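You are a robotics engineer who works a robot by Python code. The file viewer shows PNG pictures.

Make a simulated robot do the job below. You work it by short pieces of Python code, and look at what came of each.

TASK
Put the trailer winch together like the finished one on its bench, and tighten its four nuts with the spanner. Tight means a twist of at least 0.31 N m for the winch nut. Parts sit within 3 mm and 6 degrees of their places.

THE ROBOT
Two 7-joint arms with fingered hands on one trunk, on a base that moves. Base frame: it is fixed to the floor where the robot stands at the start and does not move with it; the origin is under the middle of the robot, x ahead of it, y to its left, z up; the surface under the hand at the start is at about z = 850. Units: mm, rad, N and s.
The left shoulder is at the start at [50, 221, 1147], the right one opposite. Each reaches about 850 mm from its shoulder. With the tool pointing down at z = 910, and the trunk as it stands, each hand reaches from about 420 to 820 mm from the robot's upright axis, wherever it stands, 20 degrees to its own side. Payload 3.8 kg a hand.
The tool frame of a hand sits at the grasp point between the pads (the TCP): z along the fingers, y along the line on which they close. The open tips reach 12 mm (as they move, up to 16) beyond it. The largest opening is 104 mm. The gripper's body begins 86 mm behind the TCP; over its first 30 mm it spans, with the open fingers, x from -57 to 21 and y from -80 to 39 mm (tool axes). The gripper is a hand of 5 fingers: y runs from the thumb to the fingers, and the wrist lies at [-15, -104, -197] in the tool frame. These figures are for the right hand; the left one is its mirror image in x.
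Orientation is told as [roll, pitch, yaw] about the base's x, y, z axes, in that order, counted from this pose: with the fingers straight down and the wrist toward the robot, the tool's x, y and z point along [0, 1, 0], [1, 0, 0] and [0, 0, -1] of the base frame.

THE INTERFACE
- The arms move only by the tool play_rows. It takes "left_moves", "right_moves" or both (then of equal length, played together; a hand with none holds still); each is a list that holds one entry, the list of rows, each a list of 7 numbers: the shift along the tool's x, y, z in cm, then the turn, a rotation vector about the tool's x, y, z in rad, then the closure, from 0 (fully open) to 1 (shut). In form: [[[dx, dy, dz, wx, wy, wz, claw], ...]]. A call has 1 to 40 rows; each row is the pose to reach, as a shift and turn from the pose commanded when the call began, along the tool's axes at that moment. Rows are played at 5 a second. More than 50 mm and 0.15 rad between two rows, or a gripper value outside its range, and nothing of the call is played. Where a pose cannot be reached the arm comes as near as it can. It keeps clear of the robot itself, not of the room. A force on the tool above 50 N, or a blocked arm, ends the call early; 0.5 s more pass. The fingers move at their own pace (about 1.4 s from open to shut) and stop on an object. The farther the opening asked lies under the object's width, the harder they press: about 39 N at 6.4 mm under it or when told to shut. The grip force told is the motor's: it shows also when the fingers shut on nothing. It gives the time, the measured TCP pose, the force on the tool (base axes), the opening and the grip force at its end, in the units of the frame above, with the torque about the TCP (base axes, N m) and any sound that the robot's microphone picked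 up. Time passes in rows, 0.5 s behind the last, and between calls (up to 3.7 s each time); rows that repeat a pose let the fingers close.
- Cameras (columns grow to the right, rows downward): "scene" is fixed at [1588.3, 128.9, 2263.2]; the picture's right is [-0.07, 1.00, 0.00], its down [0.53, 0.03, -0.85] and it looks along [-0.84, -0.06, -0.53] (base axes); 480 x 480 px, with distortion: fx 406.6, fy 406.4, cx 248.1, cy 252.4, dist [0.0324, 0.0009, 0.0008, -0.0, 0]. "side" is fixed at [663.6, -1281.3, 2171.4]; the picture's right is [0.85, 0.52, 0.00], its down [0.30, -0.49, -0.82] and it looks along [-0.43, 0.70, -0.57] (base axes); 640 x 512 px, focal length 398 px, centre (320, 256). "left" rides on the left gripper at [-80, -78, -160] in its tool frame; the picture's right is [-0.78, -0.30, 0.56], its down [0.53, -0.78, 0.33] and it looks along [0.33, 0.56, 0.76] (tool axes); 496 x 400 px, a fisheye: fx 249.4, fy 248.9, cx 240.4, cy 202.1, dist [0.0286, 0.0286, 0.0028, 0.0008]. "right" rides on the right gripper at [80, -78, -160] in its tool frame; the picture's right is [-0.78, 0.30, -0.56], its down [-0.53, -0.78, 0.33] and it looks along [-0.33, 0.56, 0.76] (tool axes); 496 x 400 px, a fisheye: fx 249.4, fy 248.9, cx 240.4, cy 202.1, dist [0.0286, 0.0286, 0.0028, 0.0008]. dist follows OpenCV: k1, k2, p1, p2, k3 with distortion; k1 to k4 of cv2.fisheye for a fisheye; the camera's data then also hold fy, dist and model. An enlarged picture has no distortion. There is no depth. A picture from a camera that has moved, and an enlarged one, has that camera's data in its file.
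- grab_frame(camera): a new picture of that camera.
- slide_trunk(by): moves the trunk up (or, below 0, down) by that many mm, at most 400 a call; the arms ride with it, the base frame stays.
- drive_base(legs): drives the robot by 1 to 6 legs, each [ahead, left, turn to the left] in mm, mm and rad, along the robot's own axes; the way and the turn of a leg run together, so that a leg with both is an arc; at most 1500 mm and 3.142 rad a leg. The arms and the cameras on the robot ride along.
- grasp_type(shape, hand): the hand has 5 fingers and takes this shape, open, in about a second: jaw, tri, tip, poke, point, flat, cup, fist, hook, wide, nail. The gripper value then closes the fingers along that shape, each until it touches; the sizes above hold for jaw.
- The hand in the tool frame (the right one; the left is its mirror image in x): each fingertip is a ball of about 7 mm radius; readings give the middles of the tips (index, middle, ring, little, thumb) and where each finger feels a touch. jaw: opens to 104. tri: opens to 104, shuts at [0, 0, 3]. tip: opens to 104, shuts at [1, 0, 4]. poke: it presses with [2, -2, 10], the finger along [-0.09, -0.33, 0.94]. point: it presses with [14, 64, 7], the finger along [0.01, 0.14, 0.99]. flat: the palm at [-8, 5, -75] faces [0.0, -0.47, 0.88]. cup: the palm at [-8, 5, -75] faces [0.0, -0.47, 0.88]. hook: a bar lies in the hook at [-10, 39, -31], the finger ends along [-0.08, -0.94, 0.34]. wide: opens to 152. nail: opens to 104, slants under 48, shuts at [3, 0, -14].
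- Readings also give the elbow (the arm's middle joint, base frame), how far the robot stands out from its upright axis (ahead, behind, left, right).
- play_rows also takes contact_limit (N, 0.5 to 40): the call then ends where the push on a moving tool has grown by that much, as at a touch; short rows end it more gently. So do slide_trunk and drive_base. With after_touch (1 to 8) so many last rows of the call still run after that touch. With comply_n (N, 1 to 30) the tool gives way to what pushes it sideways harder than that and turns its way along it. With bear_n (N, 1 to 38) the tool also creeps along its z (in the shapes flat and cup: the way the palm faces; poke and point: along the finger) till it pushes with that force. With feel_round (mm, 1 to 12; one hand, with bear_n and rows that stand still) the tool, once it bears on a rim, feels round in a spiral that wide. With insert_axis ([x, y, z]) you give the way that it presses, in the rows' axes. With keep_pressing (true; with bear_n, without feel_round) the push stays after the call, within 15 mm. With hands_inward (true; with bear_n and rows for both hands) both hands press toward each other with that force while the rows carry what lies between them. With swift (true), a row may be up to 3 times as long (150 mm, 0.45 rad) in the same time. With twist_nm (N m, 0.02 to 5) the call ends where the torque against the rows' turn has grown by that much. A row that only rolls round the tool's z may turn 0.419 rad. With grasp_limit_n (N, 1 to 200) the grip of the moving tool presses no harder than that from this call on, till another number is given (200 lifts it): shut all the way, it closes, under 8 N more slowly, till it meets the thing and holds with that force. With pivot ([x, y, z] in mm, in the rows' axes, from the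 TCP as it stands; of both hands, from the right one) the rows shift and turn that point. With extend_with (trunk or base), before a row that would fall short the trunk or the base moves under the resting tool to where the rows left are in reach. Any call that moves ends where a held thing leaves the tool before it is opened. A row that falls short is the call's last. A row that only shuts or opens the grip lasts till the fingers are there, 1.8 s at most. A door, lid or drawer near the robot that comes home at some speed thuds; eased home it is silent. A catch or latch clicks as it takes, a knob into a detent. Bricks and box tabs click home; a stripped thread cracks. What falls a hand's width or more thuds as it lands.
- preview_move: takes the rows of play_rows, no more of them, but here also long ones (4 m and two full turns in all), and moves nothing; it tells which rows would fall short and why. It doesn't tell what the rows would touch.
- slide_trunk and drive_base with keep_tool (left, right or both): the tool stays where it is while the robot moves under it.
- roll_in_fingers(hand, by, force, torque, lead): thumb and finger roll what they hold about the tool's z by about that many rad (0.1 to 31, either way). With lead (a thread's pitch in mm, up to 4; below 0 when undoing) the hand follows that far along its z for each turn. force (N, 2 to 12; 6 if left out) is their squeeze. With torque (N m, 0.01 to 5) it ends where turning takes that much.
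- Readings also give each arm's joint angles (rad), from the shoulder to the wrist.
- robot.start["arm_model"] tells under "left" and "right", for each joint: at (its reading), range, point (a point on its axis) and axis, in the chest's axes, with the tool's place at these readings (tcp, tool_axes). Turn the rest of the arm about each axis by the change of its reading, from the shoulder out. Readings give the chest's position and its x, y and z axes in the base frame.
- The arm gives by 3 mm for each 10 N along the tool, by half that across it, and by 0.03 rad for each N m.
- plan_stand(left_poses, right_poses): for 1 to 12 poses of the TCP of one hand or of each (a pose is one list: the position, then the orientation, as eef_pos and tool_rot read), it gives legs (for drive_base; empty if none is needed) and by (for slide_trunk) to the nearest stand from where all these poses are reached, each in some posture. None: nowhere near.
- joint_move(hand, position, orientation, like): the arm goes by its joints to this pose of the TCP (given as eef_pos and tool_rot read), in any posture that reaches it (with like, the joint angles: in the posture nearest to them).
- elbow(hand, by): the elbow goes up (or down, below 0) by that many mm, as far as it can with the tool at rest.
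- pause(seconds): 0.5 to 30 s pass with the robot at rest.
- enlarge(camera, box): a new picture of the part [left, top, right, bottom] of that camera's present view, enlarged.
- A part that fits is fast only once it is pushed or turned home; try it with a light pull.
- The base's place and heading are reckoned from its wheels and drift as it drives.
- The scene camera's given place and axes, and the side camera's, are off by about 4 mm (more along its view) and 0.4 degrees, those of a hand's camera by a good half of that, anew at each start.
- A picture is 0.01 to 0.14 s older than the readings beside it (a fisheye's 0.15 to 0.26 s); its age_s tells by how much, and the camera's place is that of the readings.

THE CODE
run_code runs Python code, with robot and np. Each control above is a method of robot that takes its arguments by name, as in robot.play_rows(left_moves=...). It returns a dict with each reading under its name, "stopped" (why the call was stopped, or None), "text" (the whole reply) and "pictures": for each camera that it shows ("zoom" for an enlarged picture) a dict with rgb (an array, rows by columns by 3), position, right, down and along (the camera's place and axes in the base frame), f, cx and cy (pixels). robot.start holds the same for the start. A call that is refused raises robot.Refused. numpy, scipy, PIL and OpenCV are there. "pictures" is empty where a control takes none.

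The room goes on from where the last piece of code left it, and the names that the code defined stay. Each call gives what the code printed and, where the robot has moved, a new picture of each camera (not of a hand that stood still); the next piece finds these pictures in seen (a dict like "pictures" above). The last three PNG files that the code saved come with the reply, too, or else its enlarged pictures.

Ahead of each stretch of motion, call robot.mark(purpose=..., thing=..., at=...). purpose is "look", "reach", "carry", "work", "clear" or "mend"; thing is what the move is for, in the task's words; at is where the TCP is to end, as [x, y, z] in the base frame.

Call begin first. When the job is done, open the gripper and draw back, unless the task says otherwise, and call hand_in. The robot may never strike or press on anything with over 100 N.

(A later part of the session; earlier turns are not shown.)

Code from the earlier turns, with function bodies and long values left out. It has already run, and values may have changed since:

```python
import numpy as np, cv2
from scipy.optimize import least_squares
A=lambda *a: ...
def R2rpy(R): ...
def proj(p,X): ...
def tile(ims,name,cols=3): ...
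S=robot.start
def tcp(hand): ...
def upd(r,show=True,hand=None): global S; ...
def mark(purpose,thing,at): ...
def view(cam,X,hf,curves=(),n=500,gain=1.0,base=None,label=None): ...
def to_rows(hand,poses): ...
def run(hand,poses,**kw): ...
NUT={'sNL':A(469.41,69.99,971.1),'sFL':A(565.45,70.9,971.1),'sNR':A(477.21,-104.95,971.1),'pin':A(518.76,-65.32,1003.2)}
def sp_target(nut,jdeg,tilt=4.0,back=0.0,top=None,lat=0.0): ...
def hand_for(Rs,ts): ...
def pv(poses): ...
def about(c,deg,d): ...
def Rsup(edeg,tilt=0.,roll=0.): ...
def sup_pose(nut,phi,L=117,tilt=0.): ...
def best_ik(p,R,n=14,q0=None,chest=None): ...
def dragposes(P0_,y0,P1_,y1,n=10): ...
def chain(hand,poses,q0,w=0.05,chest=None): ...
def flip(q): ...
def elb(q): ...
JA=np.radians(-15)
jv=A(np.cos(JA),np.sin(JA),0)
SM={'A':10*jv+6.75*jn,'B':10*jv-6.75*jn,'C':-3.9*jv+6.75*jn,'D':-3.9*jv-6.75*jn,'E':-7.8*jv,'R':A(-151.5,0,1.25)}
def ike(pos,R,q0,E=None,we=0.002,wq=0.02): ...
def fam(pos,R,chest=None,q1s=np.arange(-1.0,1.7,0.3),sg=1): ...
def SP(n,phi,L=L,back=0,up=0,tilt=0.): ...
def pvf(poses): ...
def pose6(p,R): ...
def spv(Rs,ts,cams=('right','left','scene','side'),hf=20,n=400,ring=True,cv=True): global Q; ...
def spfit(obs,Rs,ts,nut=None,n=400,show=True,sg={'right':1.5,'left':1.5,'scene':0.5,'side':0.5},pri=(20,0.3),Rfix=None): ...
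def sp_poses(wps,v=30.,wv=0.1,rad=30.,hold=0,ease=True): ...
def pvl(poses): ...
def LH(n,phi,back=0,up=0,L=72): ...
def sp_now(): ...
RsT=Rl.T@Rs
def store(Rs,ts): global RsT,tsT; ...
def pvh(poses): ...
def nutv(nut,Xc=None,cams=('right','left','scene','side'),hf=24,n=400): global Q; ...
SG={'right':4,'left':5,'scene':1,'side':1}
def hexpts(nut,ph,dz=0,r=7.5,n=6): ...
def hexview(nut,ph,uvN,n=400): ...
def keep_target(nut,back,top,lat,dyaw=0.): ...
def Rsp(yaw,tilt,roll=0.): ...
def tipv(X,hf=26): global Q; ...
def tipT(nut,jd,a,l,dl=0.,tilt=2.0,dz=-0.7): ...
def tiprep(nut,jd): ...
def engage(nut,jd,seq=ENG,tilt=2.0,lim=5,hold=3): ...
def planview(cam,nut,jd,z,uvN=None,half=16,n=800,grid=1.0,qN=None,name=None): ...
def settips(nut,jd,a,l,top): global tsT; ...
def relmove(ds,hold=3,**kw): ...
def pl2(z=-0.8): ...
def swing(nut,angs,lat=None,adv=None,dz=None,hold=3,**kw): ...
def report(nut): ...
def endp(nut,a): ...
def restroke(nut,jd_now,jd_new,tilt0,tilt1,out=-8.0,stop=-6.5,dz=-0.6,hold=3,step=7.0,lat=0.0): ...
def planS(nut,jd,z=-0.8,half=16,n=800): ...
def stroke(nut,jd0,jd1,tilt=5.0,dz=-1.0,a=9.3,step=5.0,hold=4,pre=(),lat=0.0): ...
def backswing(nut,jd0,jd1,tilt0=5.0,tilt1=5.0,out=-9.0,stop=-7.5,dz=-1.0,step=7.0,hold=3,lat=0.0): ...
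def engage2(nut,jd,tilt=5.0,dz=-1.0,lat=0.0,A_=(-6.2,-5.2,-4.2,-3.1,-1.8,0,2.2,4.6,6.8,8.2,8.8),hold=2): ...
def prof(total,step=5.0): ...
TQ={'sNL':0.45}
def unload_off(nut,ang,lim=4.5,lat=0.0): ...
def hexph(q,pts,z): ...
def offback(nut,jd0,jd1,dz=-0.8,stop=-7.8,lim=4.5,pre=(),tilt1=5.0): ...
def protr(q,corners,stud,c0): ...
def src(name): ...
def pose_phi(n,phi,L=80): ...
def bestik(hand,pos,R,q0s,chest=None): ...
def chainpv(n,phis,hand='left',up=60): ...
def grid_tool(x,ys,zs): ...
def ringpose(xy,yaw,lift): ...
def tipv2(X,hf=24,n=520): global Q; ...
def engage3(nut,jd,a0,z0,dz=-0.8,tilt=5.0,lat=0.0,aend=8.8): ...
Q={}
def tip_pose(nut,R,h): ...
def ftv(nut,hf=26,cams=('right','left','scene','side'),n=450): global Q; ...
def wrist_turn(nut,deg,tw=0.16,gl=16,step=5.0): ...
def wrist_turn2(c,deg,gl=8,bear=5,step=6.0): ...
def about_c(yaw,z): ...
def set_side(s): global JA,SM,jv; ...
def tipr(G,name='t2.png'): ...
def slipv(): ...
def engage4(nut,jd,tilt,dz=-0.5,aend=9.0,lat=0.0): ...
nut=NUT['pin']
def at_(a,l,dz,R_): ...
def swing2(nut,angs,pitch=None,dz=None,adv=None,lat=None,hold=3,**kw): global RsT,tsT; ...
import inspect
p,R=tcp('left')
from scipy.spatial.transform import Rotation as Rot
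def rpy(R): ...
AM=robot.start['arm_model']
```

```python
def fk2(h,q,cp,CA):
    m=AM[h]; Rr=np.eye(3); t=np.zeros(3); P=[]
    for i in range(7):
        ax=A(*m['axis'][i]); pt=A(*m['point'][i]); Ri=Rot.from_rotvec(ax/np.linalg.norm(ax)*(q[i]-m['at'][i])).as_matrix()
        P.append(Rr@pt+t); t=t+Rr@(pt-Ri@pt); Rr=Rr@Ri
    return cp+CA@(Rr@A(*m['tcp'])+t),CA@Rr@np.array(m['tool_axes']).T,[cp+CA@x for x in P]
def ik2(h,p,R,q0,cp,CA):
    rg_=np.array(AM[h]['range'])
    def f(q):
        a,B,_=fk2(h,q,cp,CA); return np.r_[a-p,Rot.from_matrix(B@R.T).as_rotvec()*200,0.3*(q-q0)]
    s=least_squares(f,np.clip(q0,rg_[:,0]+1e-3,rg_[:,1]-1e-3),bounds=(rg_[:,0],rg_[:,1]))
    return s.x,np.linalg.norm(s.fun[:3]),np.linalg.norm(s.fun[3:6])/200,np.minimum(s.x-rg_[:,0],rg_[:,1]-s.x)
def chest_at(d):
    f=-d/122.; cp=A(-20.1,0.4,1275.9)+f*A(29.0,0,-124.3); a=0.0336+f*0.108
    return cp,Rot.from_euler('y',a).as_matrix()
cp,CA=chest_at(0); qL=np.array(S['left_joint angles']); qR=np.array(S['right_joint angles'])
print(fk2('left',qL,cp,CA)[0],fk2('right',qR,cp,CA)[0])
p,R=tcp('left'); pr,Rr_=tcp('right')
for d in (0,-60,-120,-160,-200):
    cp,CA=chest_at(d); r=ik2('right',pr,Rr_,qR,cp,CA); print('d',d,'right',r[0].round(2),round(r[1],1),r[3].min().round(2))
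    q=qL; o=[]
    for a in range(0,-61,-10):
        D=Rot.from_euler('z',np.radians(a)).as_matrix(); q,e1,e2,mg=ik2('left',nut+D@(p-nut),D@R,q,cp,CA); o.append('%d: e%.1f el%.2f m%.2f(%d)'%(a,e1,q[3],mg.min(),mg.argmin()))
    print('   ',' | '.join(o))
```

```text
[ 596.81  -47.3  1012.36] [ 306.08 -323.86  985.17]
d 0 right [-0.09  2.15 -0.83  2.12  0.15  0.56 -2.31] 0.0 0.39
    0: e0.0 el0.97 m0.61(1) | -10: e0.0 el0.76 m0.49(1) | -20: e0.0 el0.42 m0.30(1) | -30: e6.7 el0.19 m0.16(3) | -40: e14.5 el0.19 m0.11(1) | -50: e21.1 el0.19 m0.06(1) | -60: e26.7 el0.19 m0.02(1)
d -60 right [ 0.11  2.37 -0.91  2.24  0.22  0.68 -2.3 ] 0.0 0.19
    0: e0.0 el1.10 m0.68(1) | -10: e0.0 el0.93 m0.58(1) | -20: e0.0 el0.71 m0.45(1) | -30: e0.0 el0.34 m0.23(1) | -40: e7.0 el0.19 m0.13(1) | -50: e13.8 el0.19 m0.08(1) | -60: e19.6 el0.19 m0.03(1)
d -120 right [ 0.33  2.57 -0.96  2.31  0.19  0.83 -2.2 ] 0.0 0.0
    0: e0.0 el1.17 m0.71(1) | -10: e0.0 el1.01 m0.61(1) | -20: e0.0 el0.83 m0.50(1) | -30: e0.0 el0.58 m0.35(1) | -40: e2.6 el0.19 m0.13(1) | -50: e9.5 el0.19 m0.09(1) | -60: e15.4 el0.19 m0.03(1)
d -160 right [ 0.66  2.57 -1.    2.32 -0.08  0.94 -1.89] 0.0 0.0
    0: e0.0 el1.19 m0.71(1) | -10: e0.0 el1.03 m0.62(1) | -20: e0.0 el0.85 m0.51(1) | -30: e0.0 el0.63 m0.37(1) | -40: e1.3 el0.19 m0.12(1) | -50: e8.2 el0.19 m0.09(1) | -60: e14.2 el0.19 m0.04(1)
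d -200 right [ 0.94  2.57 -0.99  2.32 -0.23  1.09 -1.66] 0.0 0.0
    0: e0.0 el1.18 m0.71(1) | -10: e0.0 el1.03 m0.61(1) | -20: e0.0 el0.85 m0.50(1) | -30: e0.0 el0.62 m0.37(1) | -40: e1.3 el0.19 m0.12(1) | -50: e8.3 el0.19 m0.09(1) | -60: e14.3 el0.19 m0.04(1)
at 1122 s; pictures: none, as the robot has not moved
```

```python
Rs,ts=sp_now()
for c in ('right','left','scene','side'):
    print(c,{k:proj(Q['head',c],Rs@SM[k]+ts)[0].round(0).tolist() for k in 'ABCDE'},'R',proj(Q['ring',c],Rs@SM['R']+ts)[0].round(0))
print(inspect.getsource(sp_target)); print(SG,jv)
print(np.degrees(Rot.from_matrix(Rs@Rot.from_euler('z',JA).as_matrix()).as_euler('ZYX')),np.degrees(Rot.from_matrix(np.diag([-1,1,-1.])@RsT).as_euler('ZYX')))
```

```text
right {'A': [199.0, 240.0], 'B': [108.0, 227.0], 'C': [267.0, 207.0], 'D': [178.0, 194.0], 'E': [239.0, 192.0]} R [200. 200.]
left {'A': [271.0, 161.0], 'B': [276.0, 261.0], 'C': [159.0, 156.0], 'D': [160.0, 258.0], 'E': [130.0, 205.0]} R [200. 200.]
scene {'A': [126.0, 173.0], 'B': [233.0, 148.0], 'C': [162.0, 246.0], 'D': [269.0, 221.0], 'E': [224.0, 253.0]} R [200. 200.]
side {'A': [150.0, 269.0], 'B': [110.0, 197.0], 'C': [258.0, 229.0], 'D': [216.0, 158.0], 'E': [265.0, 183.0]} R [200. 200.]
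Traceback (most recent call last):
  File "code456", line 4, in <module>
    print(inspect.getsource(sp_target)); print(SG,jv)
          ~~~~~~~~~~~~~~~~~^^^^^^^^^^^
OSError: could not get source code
at 1122 s; pictures: none, as the robot has not moved
```

```python
obs={'right':{'A':(200,217),'B':(103,206),'C':(268,184),'R':(199,204)},
     'left':{'A':(270,156),'B':(276,272),'C':(158,155),'D':(149,268),'E':(127,213),'N':(198,205)},
     'scene':{'R':(190,207)},
     'side':{'A':(151,277),'B':(106,190),'C':(263,231),'D':(214,148),'N':(193,181),'R':(198,220)}}
Rs,ts=sp_now(); print('model',np.degrees(Rot.from_matrix(Rs@Rot.from_euler('z',JA).as_matrix()).as_euler('ZYX')),ts)
R_,t_=spfit(obs,Rs,ts,nut=nut,sg=SG)
p,R=tcp('left'); print('in hand',np.degrees(Rot.from_matrix(np.diag([-1,1,-1.])@R.T@R_).as_euler('ZYX')),'was',np.degrees(Rot.from_matrix(np.diag([-1,1,-1.])@RsT).as_euler('ZYX')))
def sw3(nut,angs,tilt=0.,pitch=0.,adv=0.,dz=0.,n1=None):
    """poses: turn about the nut while the spanner tilts up about its jaw tips and the hand pitches about the pinch"""
    p,R=tcp('left'); Rs,ts=sp_now(); jj=Rs@jv; j0=np.arctan2(jj[1],jj[0]); ps=[]; pin_=p+R@A(0,-1,3.8); tip=ts+Rs@(10*jv)+[0,0,-4]
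    w0=A(-np.sin(j0),np.cos(j0),0); n1=n1 or len(angs)
    for i,a in enumerate(angs):
        f=min(1,(i+1)/n1)
        Dp=Rot.from_rotvec(Rs[:,1]*np.radians(f*pitch)).as_matrix(); p_=pin_+Dp@(p-pin_); R_=Dp@R
        rel=(R_.T@Rs,R_.T@(ts-p_))
        Dt=Rot.from_rotvec(w0*np.radians(f*tilt)).as_matrix(); p_=tip+Dt@(p_-tip); R_=Dt@R_
        D=Rot.from_euler('z',np.radians(a)).as_matrix(); j=j0+np.radians(a); u=A(np.cos(j),np.sin(j),0)
        ps.append((nut+D@(p_-nut)+f*adv*u+[0,0,f*dz],D@R_,1.0))
    return ps,rel
for tot in (-35,-40,-45,-50,-55):
    ps,rel=sw3(nut,list(prof(tot,4)),tilt=3.5,pitch=3,n1=7); print(tot,ps[-1][0],rpy(ps[-1][1]),pvh(ps))
```

```text
model [-151.7     7.21    0.72] [ 520.26  -63.8  1000.43]
jaw at [ 519.91  -65.29 1002.41] jaw dir,tilt(down+),roll [-151.47    5.64    1.79] shank [-166.55    5.91    0.27] sd deg [0.89 0.25 0.21]
 res [1.1 4.8 1.8 0.3 8.8 4.7 7.4 8.9 0.3 0.4 0.3 6.7 2.6 3.9 5.  1.3 1.2] view shifts [-0.3 -0.8 -1.2  2.7 -0.4  0.2  0.3  0.2]
 along -1.03 across 0.53 top above nut top -0.79
in hand [-0.42 -0.04  1.03] was [-0.68  1.2  -0.39]
Traceback (most recent call last):
  File "code457", line 21, in <module>
    ps,rel=sw3(nut,list(prof(tot,4)),tilt=3.5,pitch=3,n1=7); print(tot,ps[-1][0],rpy(ps[-1][1]),pvh(ps))
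                                                                                                ~~~^^^^
  File "code318", line 2, in pvh
    def pvh(poses): return robot.preview_move(**{HD+'_moves':[to_rows(HD,poses)]})['text'].split('\n')[0][:400]
                                                              ~~~~~~~^^^^^^^^^^
  File "code151", line 34, in to_rows
    r=rel(p0,Ra,*q); prev=unwrap(A(r[3:6]),prev); r[3:6]=[float(v) for v in prev]; rows.append(r)
TypeError: 'tuple' object is not callable
at 1122 s; pictures: t2.png
```

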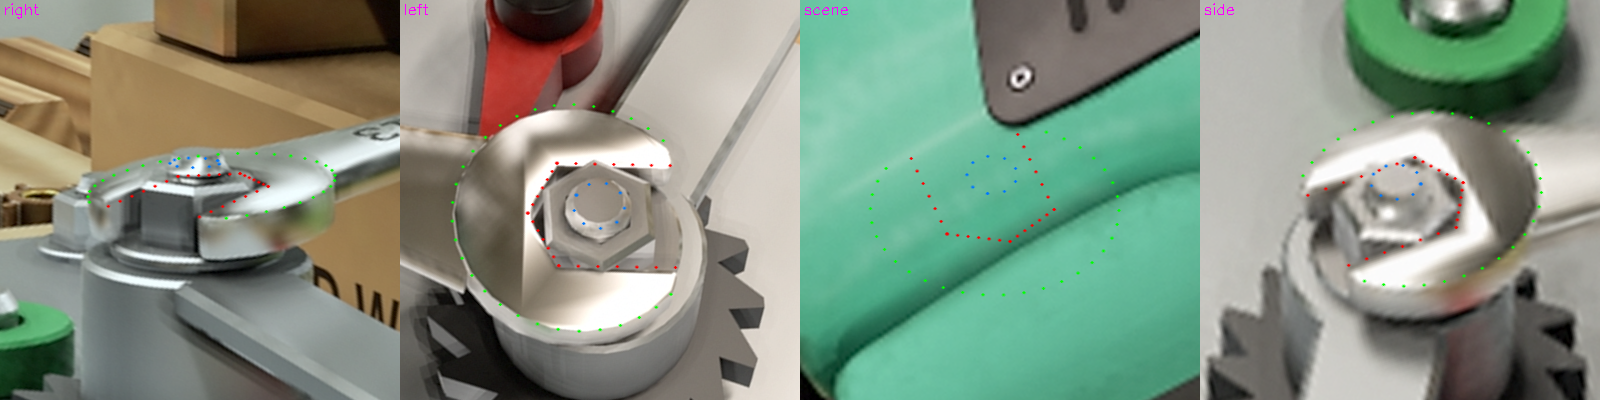

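```python
print(src('rel')); print(src('to_rows')); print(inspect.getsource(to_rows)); print(src('rpy'))
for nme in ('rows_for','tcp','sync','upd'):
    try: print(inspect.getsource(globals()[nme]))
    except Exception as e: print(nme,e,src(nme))
```

```text
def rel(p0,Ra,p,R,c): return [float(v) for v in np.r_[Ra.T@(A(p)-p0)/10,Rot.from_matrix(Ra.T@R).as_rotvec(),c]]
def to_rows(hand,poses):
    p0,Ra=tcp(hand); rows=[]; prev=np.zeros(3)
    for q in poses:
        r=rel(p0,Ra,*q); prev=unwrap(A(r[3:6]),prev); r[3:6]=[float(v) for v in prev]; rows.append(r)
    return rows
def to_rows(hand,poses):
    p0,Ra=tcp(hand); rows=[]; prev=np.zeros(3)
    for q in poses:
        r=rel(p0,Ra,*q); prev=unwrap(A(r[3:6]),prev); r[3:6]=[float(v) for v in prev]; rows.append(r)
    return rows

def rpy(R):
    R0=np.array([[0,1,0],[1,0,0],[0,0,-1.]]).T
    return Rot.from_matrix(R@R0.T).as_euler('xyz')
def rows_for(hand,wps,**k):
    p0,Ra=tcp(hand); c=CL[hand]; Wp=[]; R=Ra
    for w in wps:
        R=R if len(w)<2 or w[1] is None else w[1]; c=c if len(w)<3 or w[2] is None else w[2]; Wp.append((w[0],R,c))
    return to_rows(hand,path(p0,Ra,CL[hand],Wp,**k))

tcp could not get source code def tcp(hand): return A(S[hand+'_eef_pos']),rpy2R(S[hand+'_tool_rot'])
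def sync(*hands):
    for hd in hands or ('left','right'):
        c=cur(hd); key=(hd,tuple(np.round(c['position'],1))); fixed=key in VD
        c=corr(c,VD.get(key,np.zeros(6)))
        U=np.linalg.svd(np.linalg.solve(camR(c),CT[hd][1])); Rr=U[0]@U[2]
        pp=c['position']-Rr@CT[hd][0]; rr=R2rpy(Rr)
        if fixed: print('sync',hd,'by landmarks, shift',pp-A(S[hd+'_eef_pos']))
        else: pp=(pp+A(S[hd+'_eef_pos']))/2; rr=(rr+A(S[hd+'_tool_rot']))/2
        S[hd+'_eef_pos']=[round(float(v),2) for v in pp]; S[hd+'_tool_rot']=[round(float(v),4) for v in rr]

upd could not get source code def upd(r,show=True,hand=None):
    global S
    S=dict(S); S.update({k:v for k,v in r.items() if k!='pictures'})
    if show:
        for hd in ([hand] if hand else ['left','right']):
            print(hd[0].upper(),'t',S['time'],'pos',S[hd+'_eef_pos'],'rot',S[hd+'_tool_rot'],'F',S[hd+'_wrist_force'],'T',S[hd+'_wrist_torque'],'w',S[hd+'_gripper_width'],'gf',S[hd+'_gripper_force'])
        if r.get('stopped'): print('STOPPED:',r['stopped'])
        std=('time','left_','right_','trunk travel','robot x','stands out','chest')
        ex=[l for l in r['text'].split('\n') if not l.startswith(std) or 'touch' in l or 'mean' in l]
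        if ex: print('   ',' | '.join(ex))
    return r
at 1122 s; pictures: none, as the robot has not moved
```

```python
exec(src('rel'))
store(R_,t_)
for tot in (-35,-40,-45,-50,-55):
    ps,inh=sw3(nut,list(prof(tot,4)),tilt=3.5,pitch=3,n1=7); print(tot,ps[-1][0],R2rpy(ps[-1][1]),pvh(ps))
```

```text
in hand: jaw [-79.38  -0.44   0.58] ZYX [-0.42 -0.04  1.03] pinch in spanner [-74.57  -2.61  -2.91]
-35 [ 591.97  -94.63 1016.43] [ 0.22  0.03 -1.94] every row is in reach
-40 [ 589.14 -100.89 1016.43] [ 0.22  0.03 -2.02] left hand would fall short: row 11, 12 (row 11: the arm is stretched; short by 4.0 mm and 0.052 rad; the last pose is in reach with the trunk moved by -50.0 mm; with extend_with the robot looks for a place from which the rows are in reach)
-45 [ 585.77 -106.89 1016.43] [ 0.22  0.03 -2.11] left hand would fall short: row 12, 13, 14 (row 12: the arm is stretched; short by 7.0 mm and 0.087 rad; the last pose is in reach with the trunk moved by -100.0 mm; with extend_with the robot looks for a place from which the rows are in reach)
-50 [ 581.89 -112.58 1016.43] [ 0.22  0.03 -2.2 ] left hand would fall short: row 11, 12, 13, 14, 15 (row 11: the arm is stretched; short by 4.0 mm and 0.052 rad; the last pose is in reach with the trunk moved by -100.0 mm; with extend_with the robot looks for a place from which the rows are in reach)
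-55 [ 577.53 -117.9  1016.43] [ 0.22  0.03 -2.29] left hand would fall short: row 11, 12, 13, 14, 15, 16 (row 11: the arm is stretched; short by 5.0 mm and 0.07 rad; the last pose is in reach with the trunk moved by -150.0 mm; with extend_with the robot looks for a place from which the rows are in reach)
at 1122 s; pictures: scene, side
```

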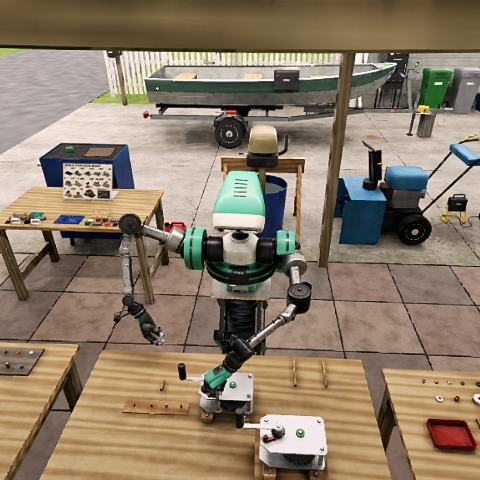

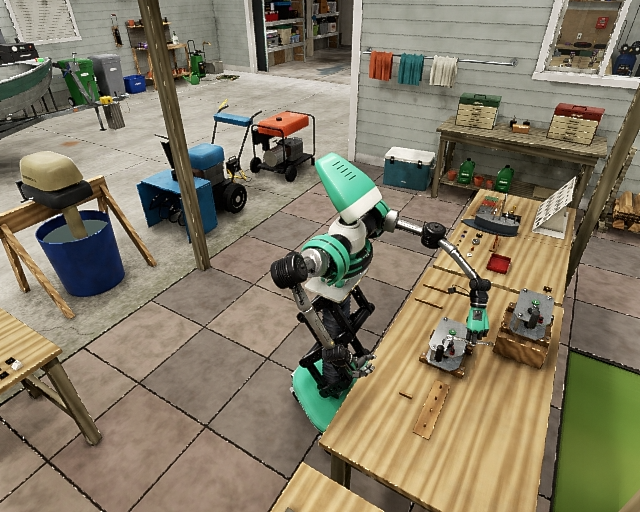

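```python
for dd in (0,-80,-100,-120):
    cp,CA=chest_at(dd); r_=ik2('right',pr,Rr_,qR,cp,CA); print('d',dd,'right',r_[0].round(2),round(r_[1],1),r_[3].min().round(2))
    q_=qL; o_=[]
    ps,_=sw3(nut,[0,-10,-20,-30,-40,-45,-50,-55],tilt=3.5,pitch=3,n1=4)
    for P_ in ps:
        q_,e1,e2,mg=ik2('left',P_[0],P_[1],q_,cp,CA); o_.append('e%.1f el%.2f m%.2f(%d)'%(e1,q_[3],mg.min(),mg.argmin()))
    print('  pin ',' | '.join(o_))
    q_=qL; o_=[]
    for j_ in (-150,-130,-110,-90,-70,-57):
        P_=hand_for(*tipT(NUT['sFL'],j_,9,0,0,8.5,0)); q_,e1,e2,mg=ik2('left',P_[0],P_[1],q_,cp,CA); o_.append('%d e%.1f el%.2f m%.2f(%d)'%(j_,e1,q_[3],mg.min(),mg.argmin()))
    print('  sFL ',' | '.join(o_))
```

```text
d 0 right [-0.09  2.15 -0.83  2.12  0.15  0.56 -2.31] 0.0 0.39
  pin  e0.0 el1.01 m0.63(1) | e0.0 el0.87 m0.54(1) | e0.0 el0.71 m0.45(1) | e0.0 el0.52 m0.33(1) | e3.8 el0.19 m0.14(1) | e7.3 el0.19 m0.12(1) | e10.6 el0.19 m0.09(1) | e13.6 el0.19 m0.05(1)
  sFL  -150 e0.0 el0.82 m0.76(1) | -130 e0.0 el1.14 m0.93(2) | -110 e0.0 el1.38 m0.88(2) | -90 e0.0 el1.55 m0.87(2) | -70 e0.0 el1.65 m0.74(5) | -57 e0.0 el1.67 m0.57(5)
d -80 right [ 0.17  2.45 -0.93  2.27  0.23  0.72 -2.29] 0.0 0.12
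  pin  e0.0 el1.16 m0.70(1) | e0.0 el1.05 m0.63(1) | e0.0 el0.93 m0.55(1) | e0.0 el0.80 m0.46(1) | e0.0 el0.58 m0.33(1) | e0.0 el0.41 m0.23(1) | e1.7 el0.19 m0.11(1) | e4.8 el0.19 m0.09(1)
  sFL  -150 e0.0 el1.05 m0.88(1) | -130 e0.0 el1.31 m0.97(2) | -110 e0.0 el1.53 m0.92(2) | -90 e0.0 el1.68 m0.83(3) | -70 e0.0 el1.77 m0.62(5) | -57 e0.0 el1.79 m0.46(5)
d -100 right [ 0.23  2.52 -0.94  2.29  0.24  0.78 -2.27] 0.0 0.05
  pin  e0.0 el1.18 m0.71(1) | e0.0 el1.07 m0.64(1) | e0.0 el0.95 m0.56(1) | e0.0 el0.83 m0.48(1) | e0.0 el0.63 m0.35(1) | e0.0 el0.49 m0.27(1) | e0.3 el0.19 m0.11(1) | e3.4 el0.19 m0.09(1)
  sFL  -150 e0.0 el1.08 m0.90(1) | -130 e0.0 el1.34 m0.99(2) | -110 e0.0 el1.55 m0.93(2) | -90 e0.0 el1.70 m0.81(3) | -70 e0.0 el1.79 m0.59(5) | -57 e0.0 el1.81 m0.44(5)
d -120 right [ 0.33  2.57 -0.96  2.31  0.19  0.83 -2.2 ] 0.0 0.0
  pin  e0.0 el1.20 m0.72(1) | e0.0 el1.09 m0.64(1) | e0.0 el0.97 m0.57(1) | e0.0 el0.86 m0.49(1) | e0.0 el0.66 m0.37(1) | e0.0 el0.53 m0.29(1) | e0.0 el0.34 m0.18(1) | e2.4 el0.19 m0.09(1)
  sFL  -150 e0.0 el1.11 m0.87(5) | -130 e0.0 el1.36 m0.98(5) | -110 e0.0 el1.57 m0.95(3) | -90 e0.0 el1.72 m0.79(5) | -70 e0.0 el1.81 m0.57(5) | -57 e0.0 el1.82 m0.41(5)
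at 1122 s; pictures: none, as the robot has not moved
```

```python
p0_,R0_=tcp('left')
mark('work','winch nut on the crank',p0_)
r=robot.slide_trunk(by=-100,keep_tool='both',contact_limit=5); upd(r)
print(S['chest position'],S['trunk travel left (down, up)'],S['left_joint angles'],S['right_joint angles'])
report(nut); print(tcp('left')[0]-p0_,np.degrees(Rot.from_matrix(tcp('left')[1]@R0_.T).as_rotvec()))
nutv(nut)
```

```text
L t 1128.7 pos [596.7, -48.4, 1012.5] rot [0.105, 0.013, -1.325] F [0.9, 0.8, -0.4] T [0.02, -0.03, -0.01] w 5.8 gf 8.0
R t 1128.7 pos [307.1, -324.5, 985.6] rot [0.003, 1.359, -1.996] F [0.6, -0.1, -0.5] T [0.02, 0.02, -0.01] w 29.3 gf 0.2
    left_touch: [[-7.8, 4.6, 4.4], [8.8, 6.4, 3.8], -, -, [-0.1, -7.9, 2.7]]
[3.8, -0.5, 1175.1] [-247.0, 209.0] [1.747, 0.298, -1.545, 1.159, 1.827, -1.031, -0.552] [0.222, 2.519, -0.946, 2.29, 0.246, 0.777, -2.285]
jaw dir -151.3 | force along -1.17 across -0.27 z -0.40 (single) | torque about nut 0.037 (force part 0.047) | centre along -0.6 across 2.2 top 0.2 [[-8.9, 10.3, 4.6], [10.2, 11.6, 3.5], [-0.6, -14.7, 3.1]]
[ 0.38 -1.51  0.96] [0.01 0.04 0.13]
at 1129 s; pictures: scene, side, t1.png
```

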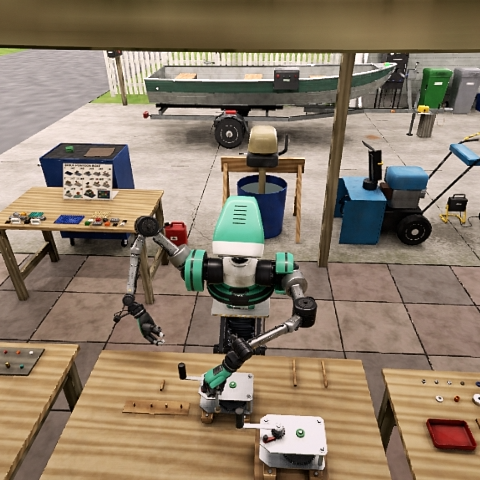

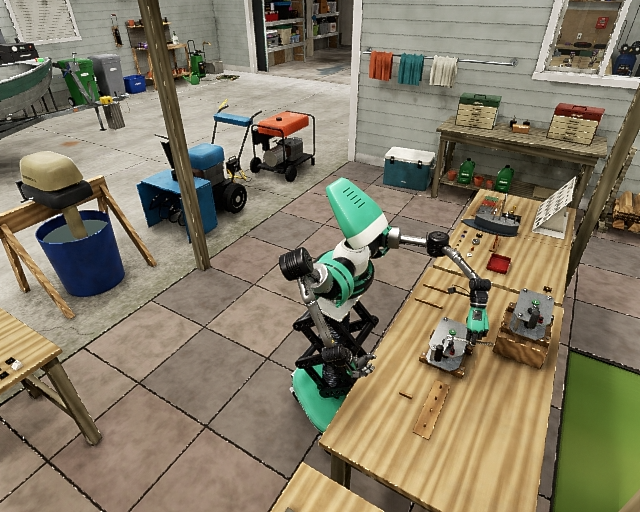

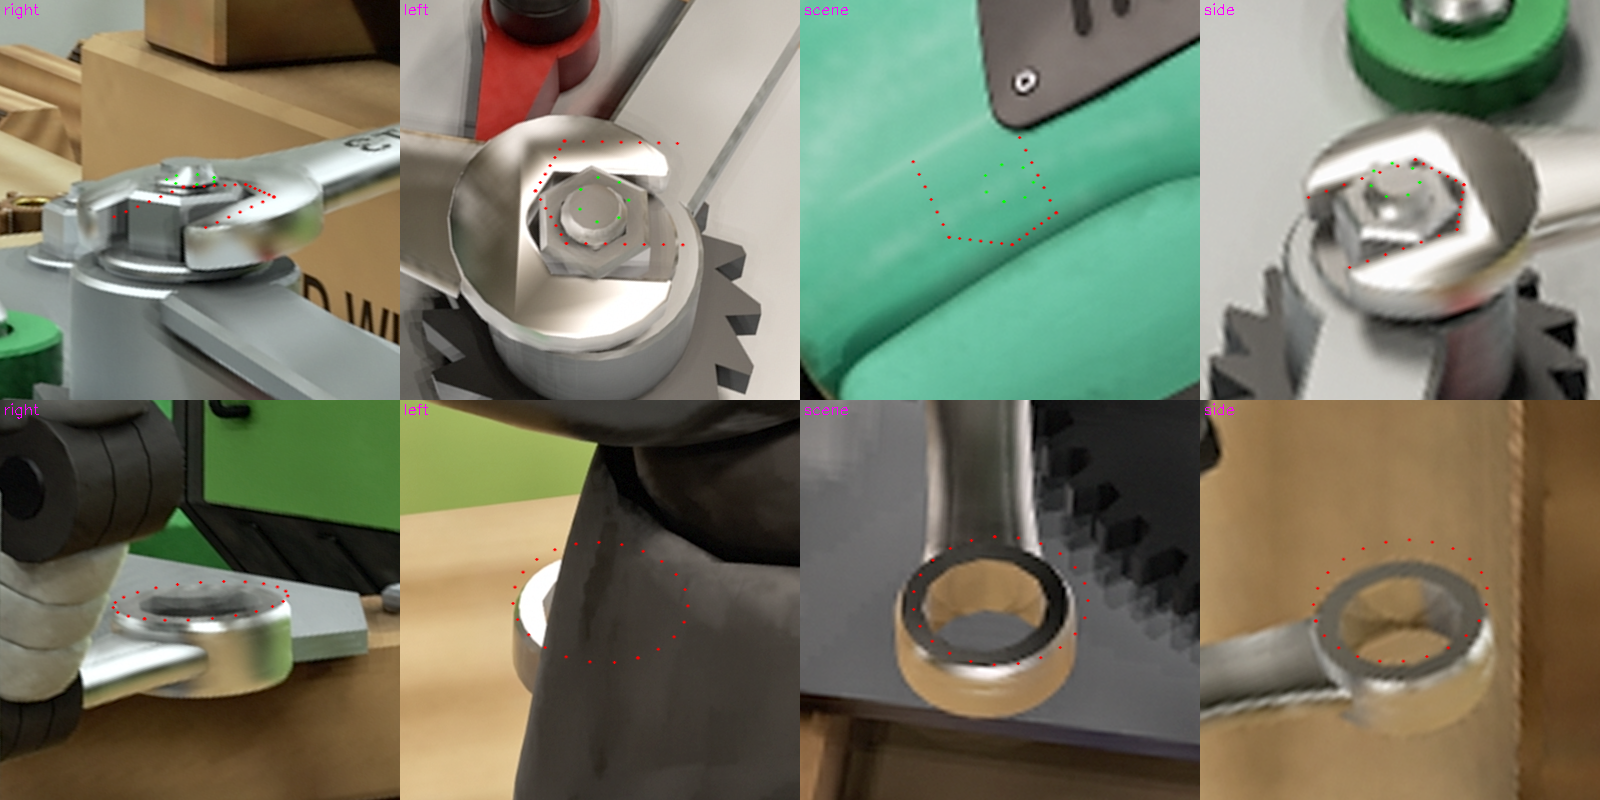

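```python
for n in ('slipv','spv'):
    print(src(n))
Rs,ts=sp_now()
for c in ('right','left','scene','side'):
    print(c,{k:proj(Q['head',c],Rs@SM[k]+ts)[0].round(0).tolist() for k in 'ABCDE'},'R',proj(Q['ring',c],Rs@SM['R']+ts)[0].round(0))
obs={'right':{'A':(186,227),'B':(92,214),'C':(256,196),'R':(201,205)},
     'left':{'A':(268,176),'B':(272,283),'C':(157,166),'D':(143,277),'E':(123,222),'N':(194,210)},
     'scene':{'R':(186,205)},
     'side':{'A':(153,279),'B':(107,191),'C':(265,232),'D':(215,150),'N':(195,182),'R':(198,220)}}
R_,t_=spfit(obs,Rs,ts,nut=nut,sg=SG,show=False)
p,R=tcp('left'); print('in hand',np.degrees(Rot.from_matrix(np.diag([-1,1,-1.])@R.T@R_).as_euler('ZYX')))
ims=[]
for c in ('right','left','side','scene'):
    im,q_=view(c,p+R@A(0,0,3),26,[],n=400,gain=1.5); ims.append(im)
tile(ims,'t2.png',4)
```

```text
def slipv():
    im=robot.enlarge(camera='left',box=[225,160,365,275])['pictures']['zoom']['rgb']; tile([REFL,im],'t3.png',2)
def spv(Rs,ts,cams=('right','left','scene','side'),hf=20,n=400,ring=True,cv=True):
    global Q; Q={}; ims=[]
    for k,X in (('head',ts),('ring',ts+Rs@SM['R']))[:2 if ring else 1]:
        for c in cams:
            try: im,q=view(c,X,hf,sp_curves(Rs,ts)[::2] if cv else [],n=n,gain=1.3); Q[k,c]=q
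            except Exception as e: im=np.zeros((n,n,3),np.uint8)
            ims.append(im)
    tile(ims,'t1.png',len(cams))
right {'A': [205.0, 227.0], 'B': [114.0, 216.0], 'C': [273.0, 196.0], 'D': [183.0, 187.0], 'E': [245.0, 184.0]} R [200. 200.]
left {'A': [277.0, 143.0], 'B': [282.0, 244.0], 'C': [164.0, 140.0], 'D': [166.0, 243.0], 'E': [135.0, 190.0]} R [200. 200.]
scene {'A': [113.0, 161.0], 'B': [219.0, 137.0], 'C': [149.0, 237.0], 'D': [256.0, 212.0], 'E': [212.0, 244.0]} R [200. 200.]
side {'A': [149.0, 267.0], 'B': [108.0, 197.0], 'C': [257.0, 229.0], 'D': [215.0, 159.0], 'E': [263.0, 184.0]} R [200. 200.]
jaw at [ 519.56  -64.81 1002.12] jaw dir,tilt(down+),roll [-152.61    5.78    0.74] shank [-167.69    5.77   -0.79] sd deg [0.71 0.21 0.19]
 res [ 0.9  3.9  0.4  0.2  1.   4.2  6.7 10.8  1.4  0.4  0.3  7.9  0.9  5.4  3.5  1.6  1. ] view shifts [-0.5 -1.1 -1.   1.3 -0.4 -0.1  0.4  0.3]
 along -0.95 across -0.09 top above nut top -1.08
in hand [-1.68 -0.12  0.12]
at 1129 s; pictures: t2.png
```

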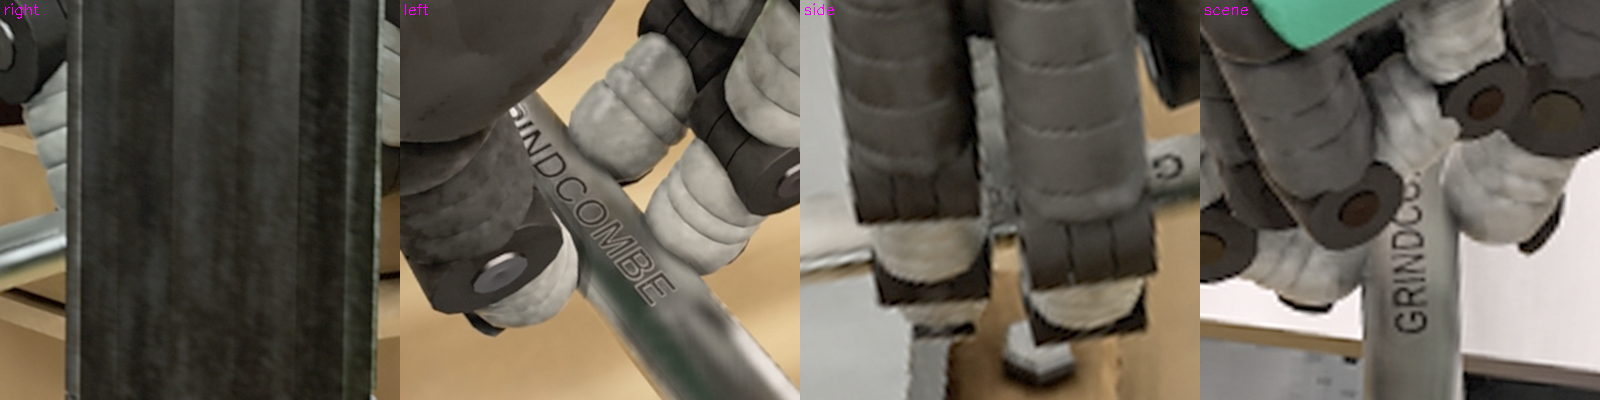

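```python
store(R_,t_)
ps,inh=sw3(nut,list(prof(-38,3.5)),tilt=3.0,pitch=3,n1=8)
print(pvh(ps)); mark('work','winch nut on the crank',ps[-1][0])
run('left',ps+[ps[-1]]*4,grasp_limit_n=8); RsT,tsT=inh
report(nut); nutv(nut)
```

```text
in hand: jaw [-79.73  -2.71   1.89] ZYX [-1.68 -0.12  0.12] pinch in spanner [-74.97  -1.69  -1.8 ]
every row is in reach
L t 1132.1 pos [590.7, -97.9, 1014.9] rot [0.202, 0.03, -1.984] F [0.7, 4.1, -1.7] T [0.02, -0.03, -0.02] w 6.3 gf 8.2
    left_mean force: [1.6, 4.71, -0.83] | left_touch: [[-7.6, 3.5, 4.2], [8.1, 3.5, 6.3], -, -, [-1.2, -9.5, 4.6]] | right_mean force: [-0.05, -0.15, 0.13] | left joints allow a turn about the tool's z of: [0.0, -3.142]
jaw dir 169.5 | force along -0.72 across -4.92 z -0.83 (mean) | torque about nut 0.373 (force part 0.393) | centre along -1.4 across -1.9 top -2.6 [[-7.3, 8.9, 3.8], [7.5, 10.3, 3.0], [-0.9, -14.2, 3.7]]
at 1132 s; pictures: scene, left, side, t1.png
```

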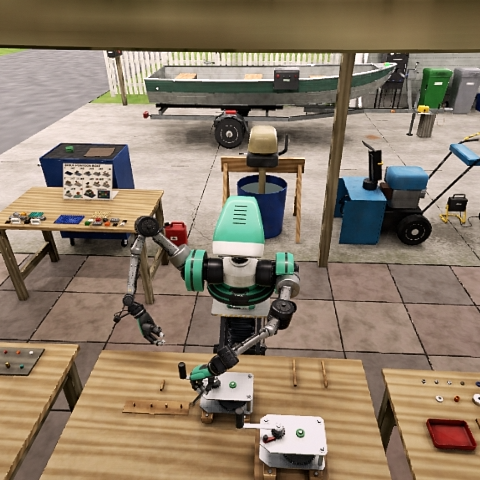

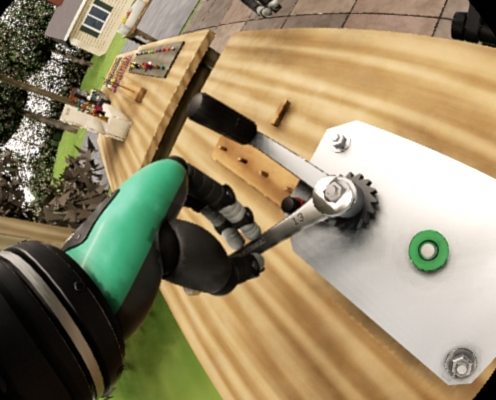

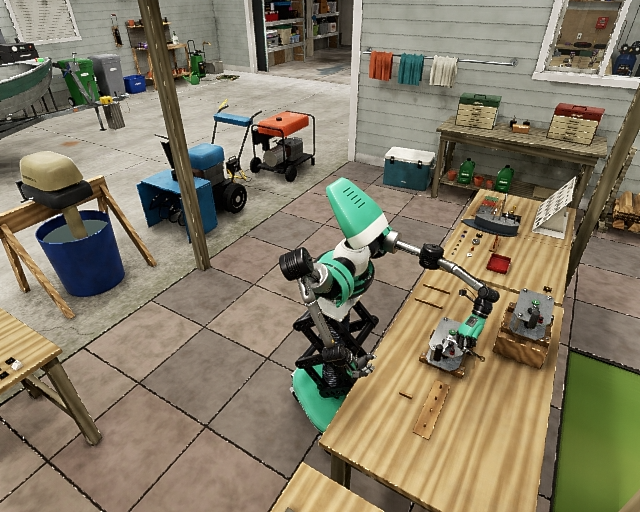

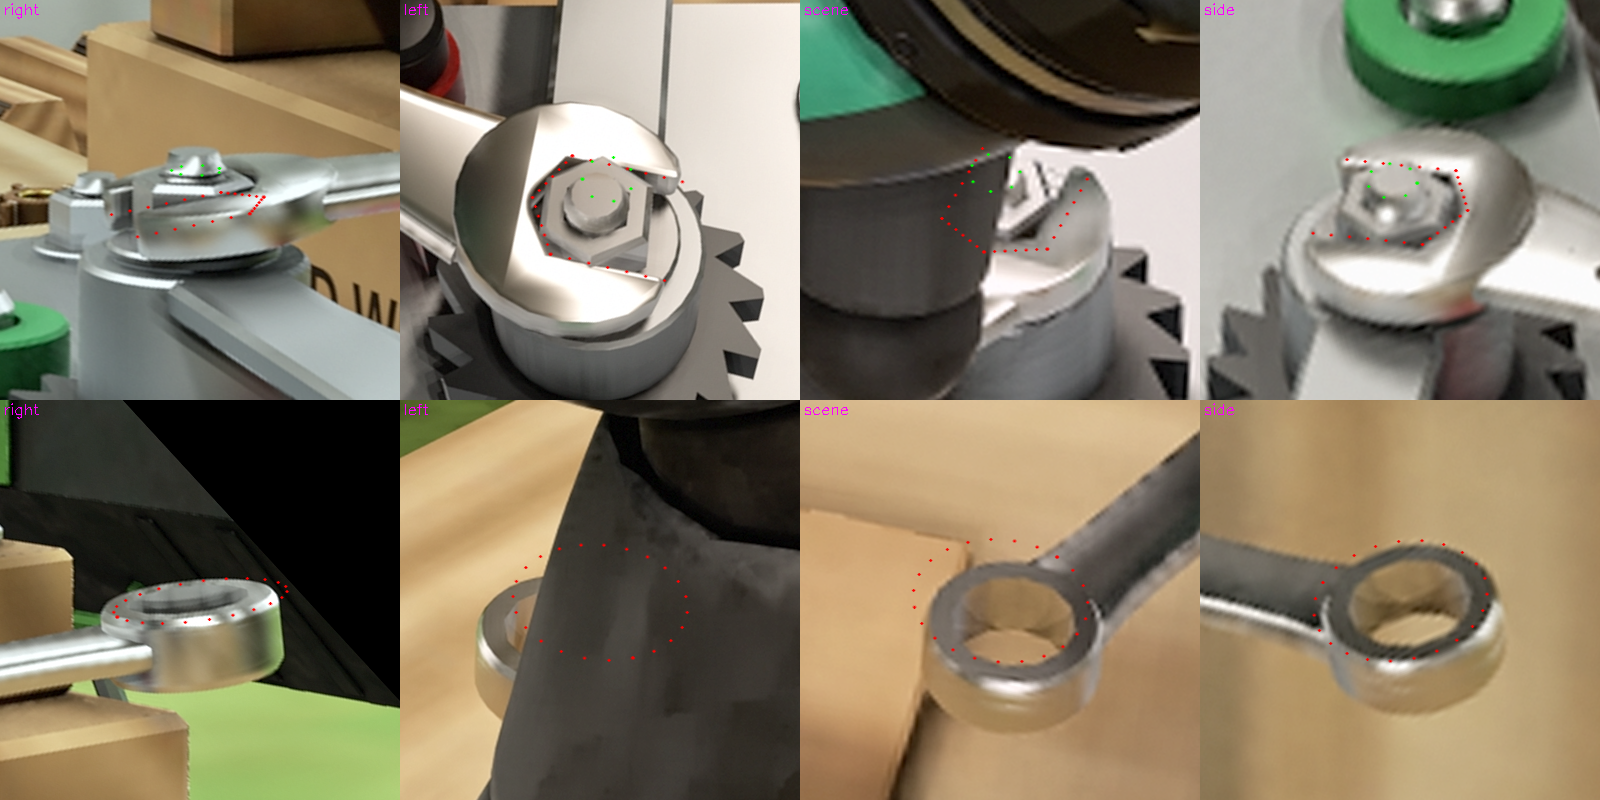

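```python
TQ['pin']=0.373 if isinstance(TQ,dict) else None
Rs,ts=sp_now()
for c in ('right','left','scene','side'):
    print(c,{k:proj(Q['head',c],Rs@SM[k]+ts)[0].round(0).tolist() for k in 'ABCDE'},'R',proj(Q['ring',c],Rs@SM['R']+ts)[0].round(0))
p,R=tcp('left'); Rs,ts=sp_now(); jj=Rs@jv; j0=np.arctan2(jj[1],jj[0])
for adv_ in (-12,-14,-16,-18.5):
    ps=[]
    for a,ad in [(-0,0),(3,0),(6.3,0)]+[(6.3,x) for x in np.linspace(0,adv_,8)[1:]]:
        D=Rot.from_euler('z',np.radians(a)).as_matrix(); j=j0+np.radians(a); u=A(np.cos(j),np.sin(j),0)
        ps.append((nut+D@(p-nut)+ad*u+[0,0,-ad*0.1],D@R,1.0))
    print(adv_,pvh(ps))
print(S['left_joint angles'],TQ)
```

```text
right {'A': [137.0, 236.0], 'B': [111.0, 214.0], 'C': [249.0, 213.0], 'D': [221.0, 192.0], 'E': [263.0, 197.0]} R [200. 200.]
left {'A': [282.0, 181.0], 'B': [264.0, 280.0], 'C': [172.0, 155.0], 'D': [150.0, 254.0], 'E': [132.0, 197.0]} R [200. 200.]
scene {'A': [182.0, 148.0], 'B': [287.0, 179.0], 'C': [141.0, 218.0], 'D': [247.0, 249.0], 'E': [184.0, 251.0]} R [200. 200.]
side {'A': [113.0, 233.0], 'B': [147.0, 159.0], 'C': [222.0, 244.0], 'D': [255.0, 170.0], 'E': [267.0, 210.0]} R [200. 200.]
-12 every row is in reach
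-14 every row is in reach
-16 every row is in reach
-18.5 every row is in reach
[1.689, -0.028, -1.367, 0.66, 1.967, -1.367, -1.401] {'sNL': 0.45, 'sNR': 0.365, 'pin': 0.373}
at 1132 s; pictures: scene, side
```

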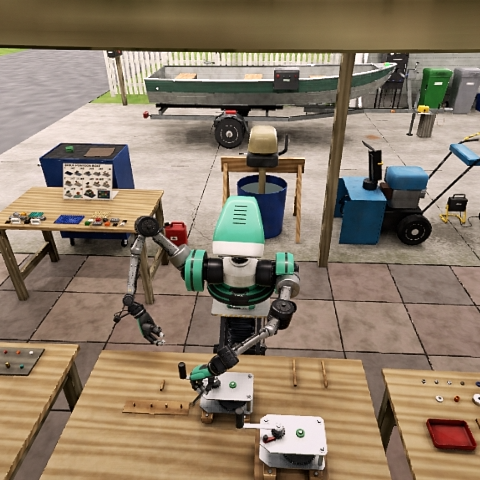

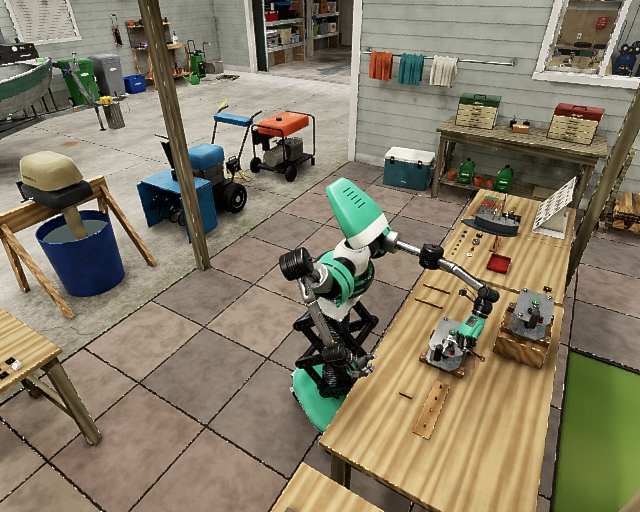

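```python
mark('clear','spanner off the crank nut',endp(nut,6.0))
swing(nut,[1.5,3.5,5.2,6.0],hold=3,grasp_limit_n=6)
nutv(nut)
```

```text
L t 1133.3 pos [590.4, -96.4, 1015.3] rot [0.206, 0.023, -1.913] F [1.0, -0.6, -0.4] T [-0.02, 0.0, 0.02] w 0.2 gf 5.1
STOPPED: stopped in row 4 (left hand): the held thing left the tool; the commanded pose is now the measured one
    left joints allow a turn about the tool's z of: [0.175, -3.142] | stopped in row 4 (left hand): the held thing left the tool; the commanded pose is now the measured one
jaw dir 173.6 | force along -1.06 across 0.49 z -0.40 (single) | torque about nut 0.008 (force part -0.012) | centre along 0.4 across 1.9 top -1.6 [[-8.8, 4.4, 4.9], [8.8, 4.2, 3.0], [-0.1, -5.5, 3.2]]
at 1134 s; pictures: scene, left, side, t1.png
```

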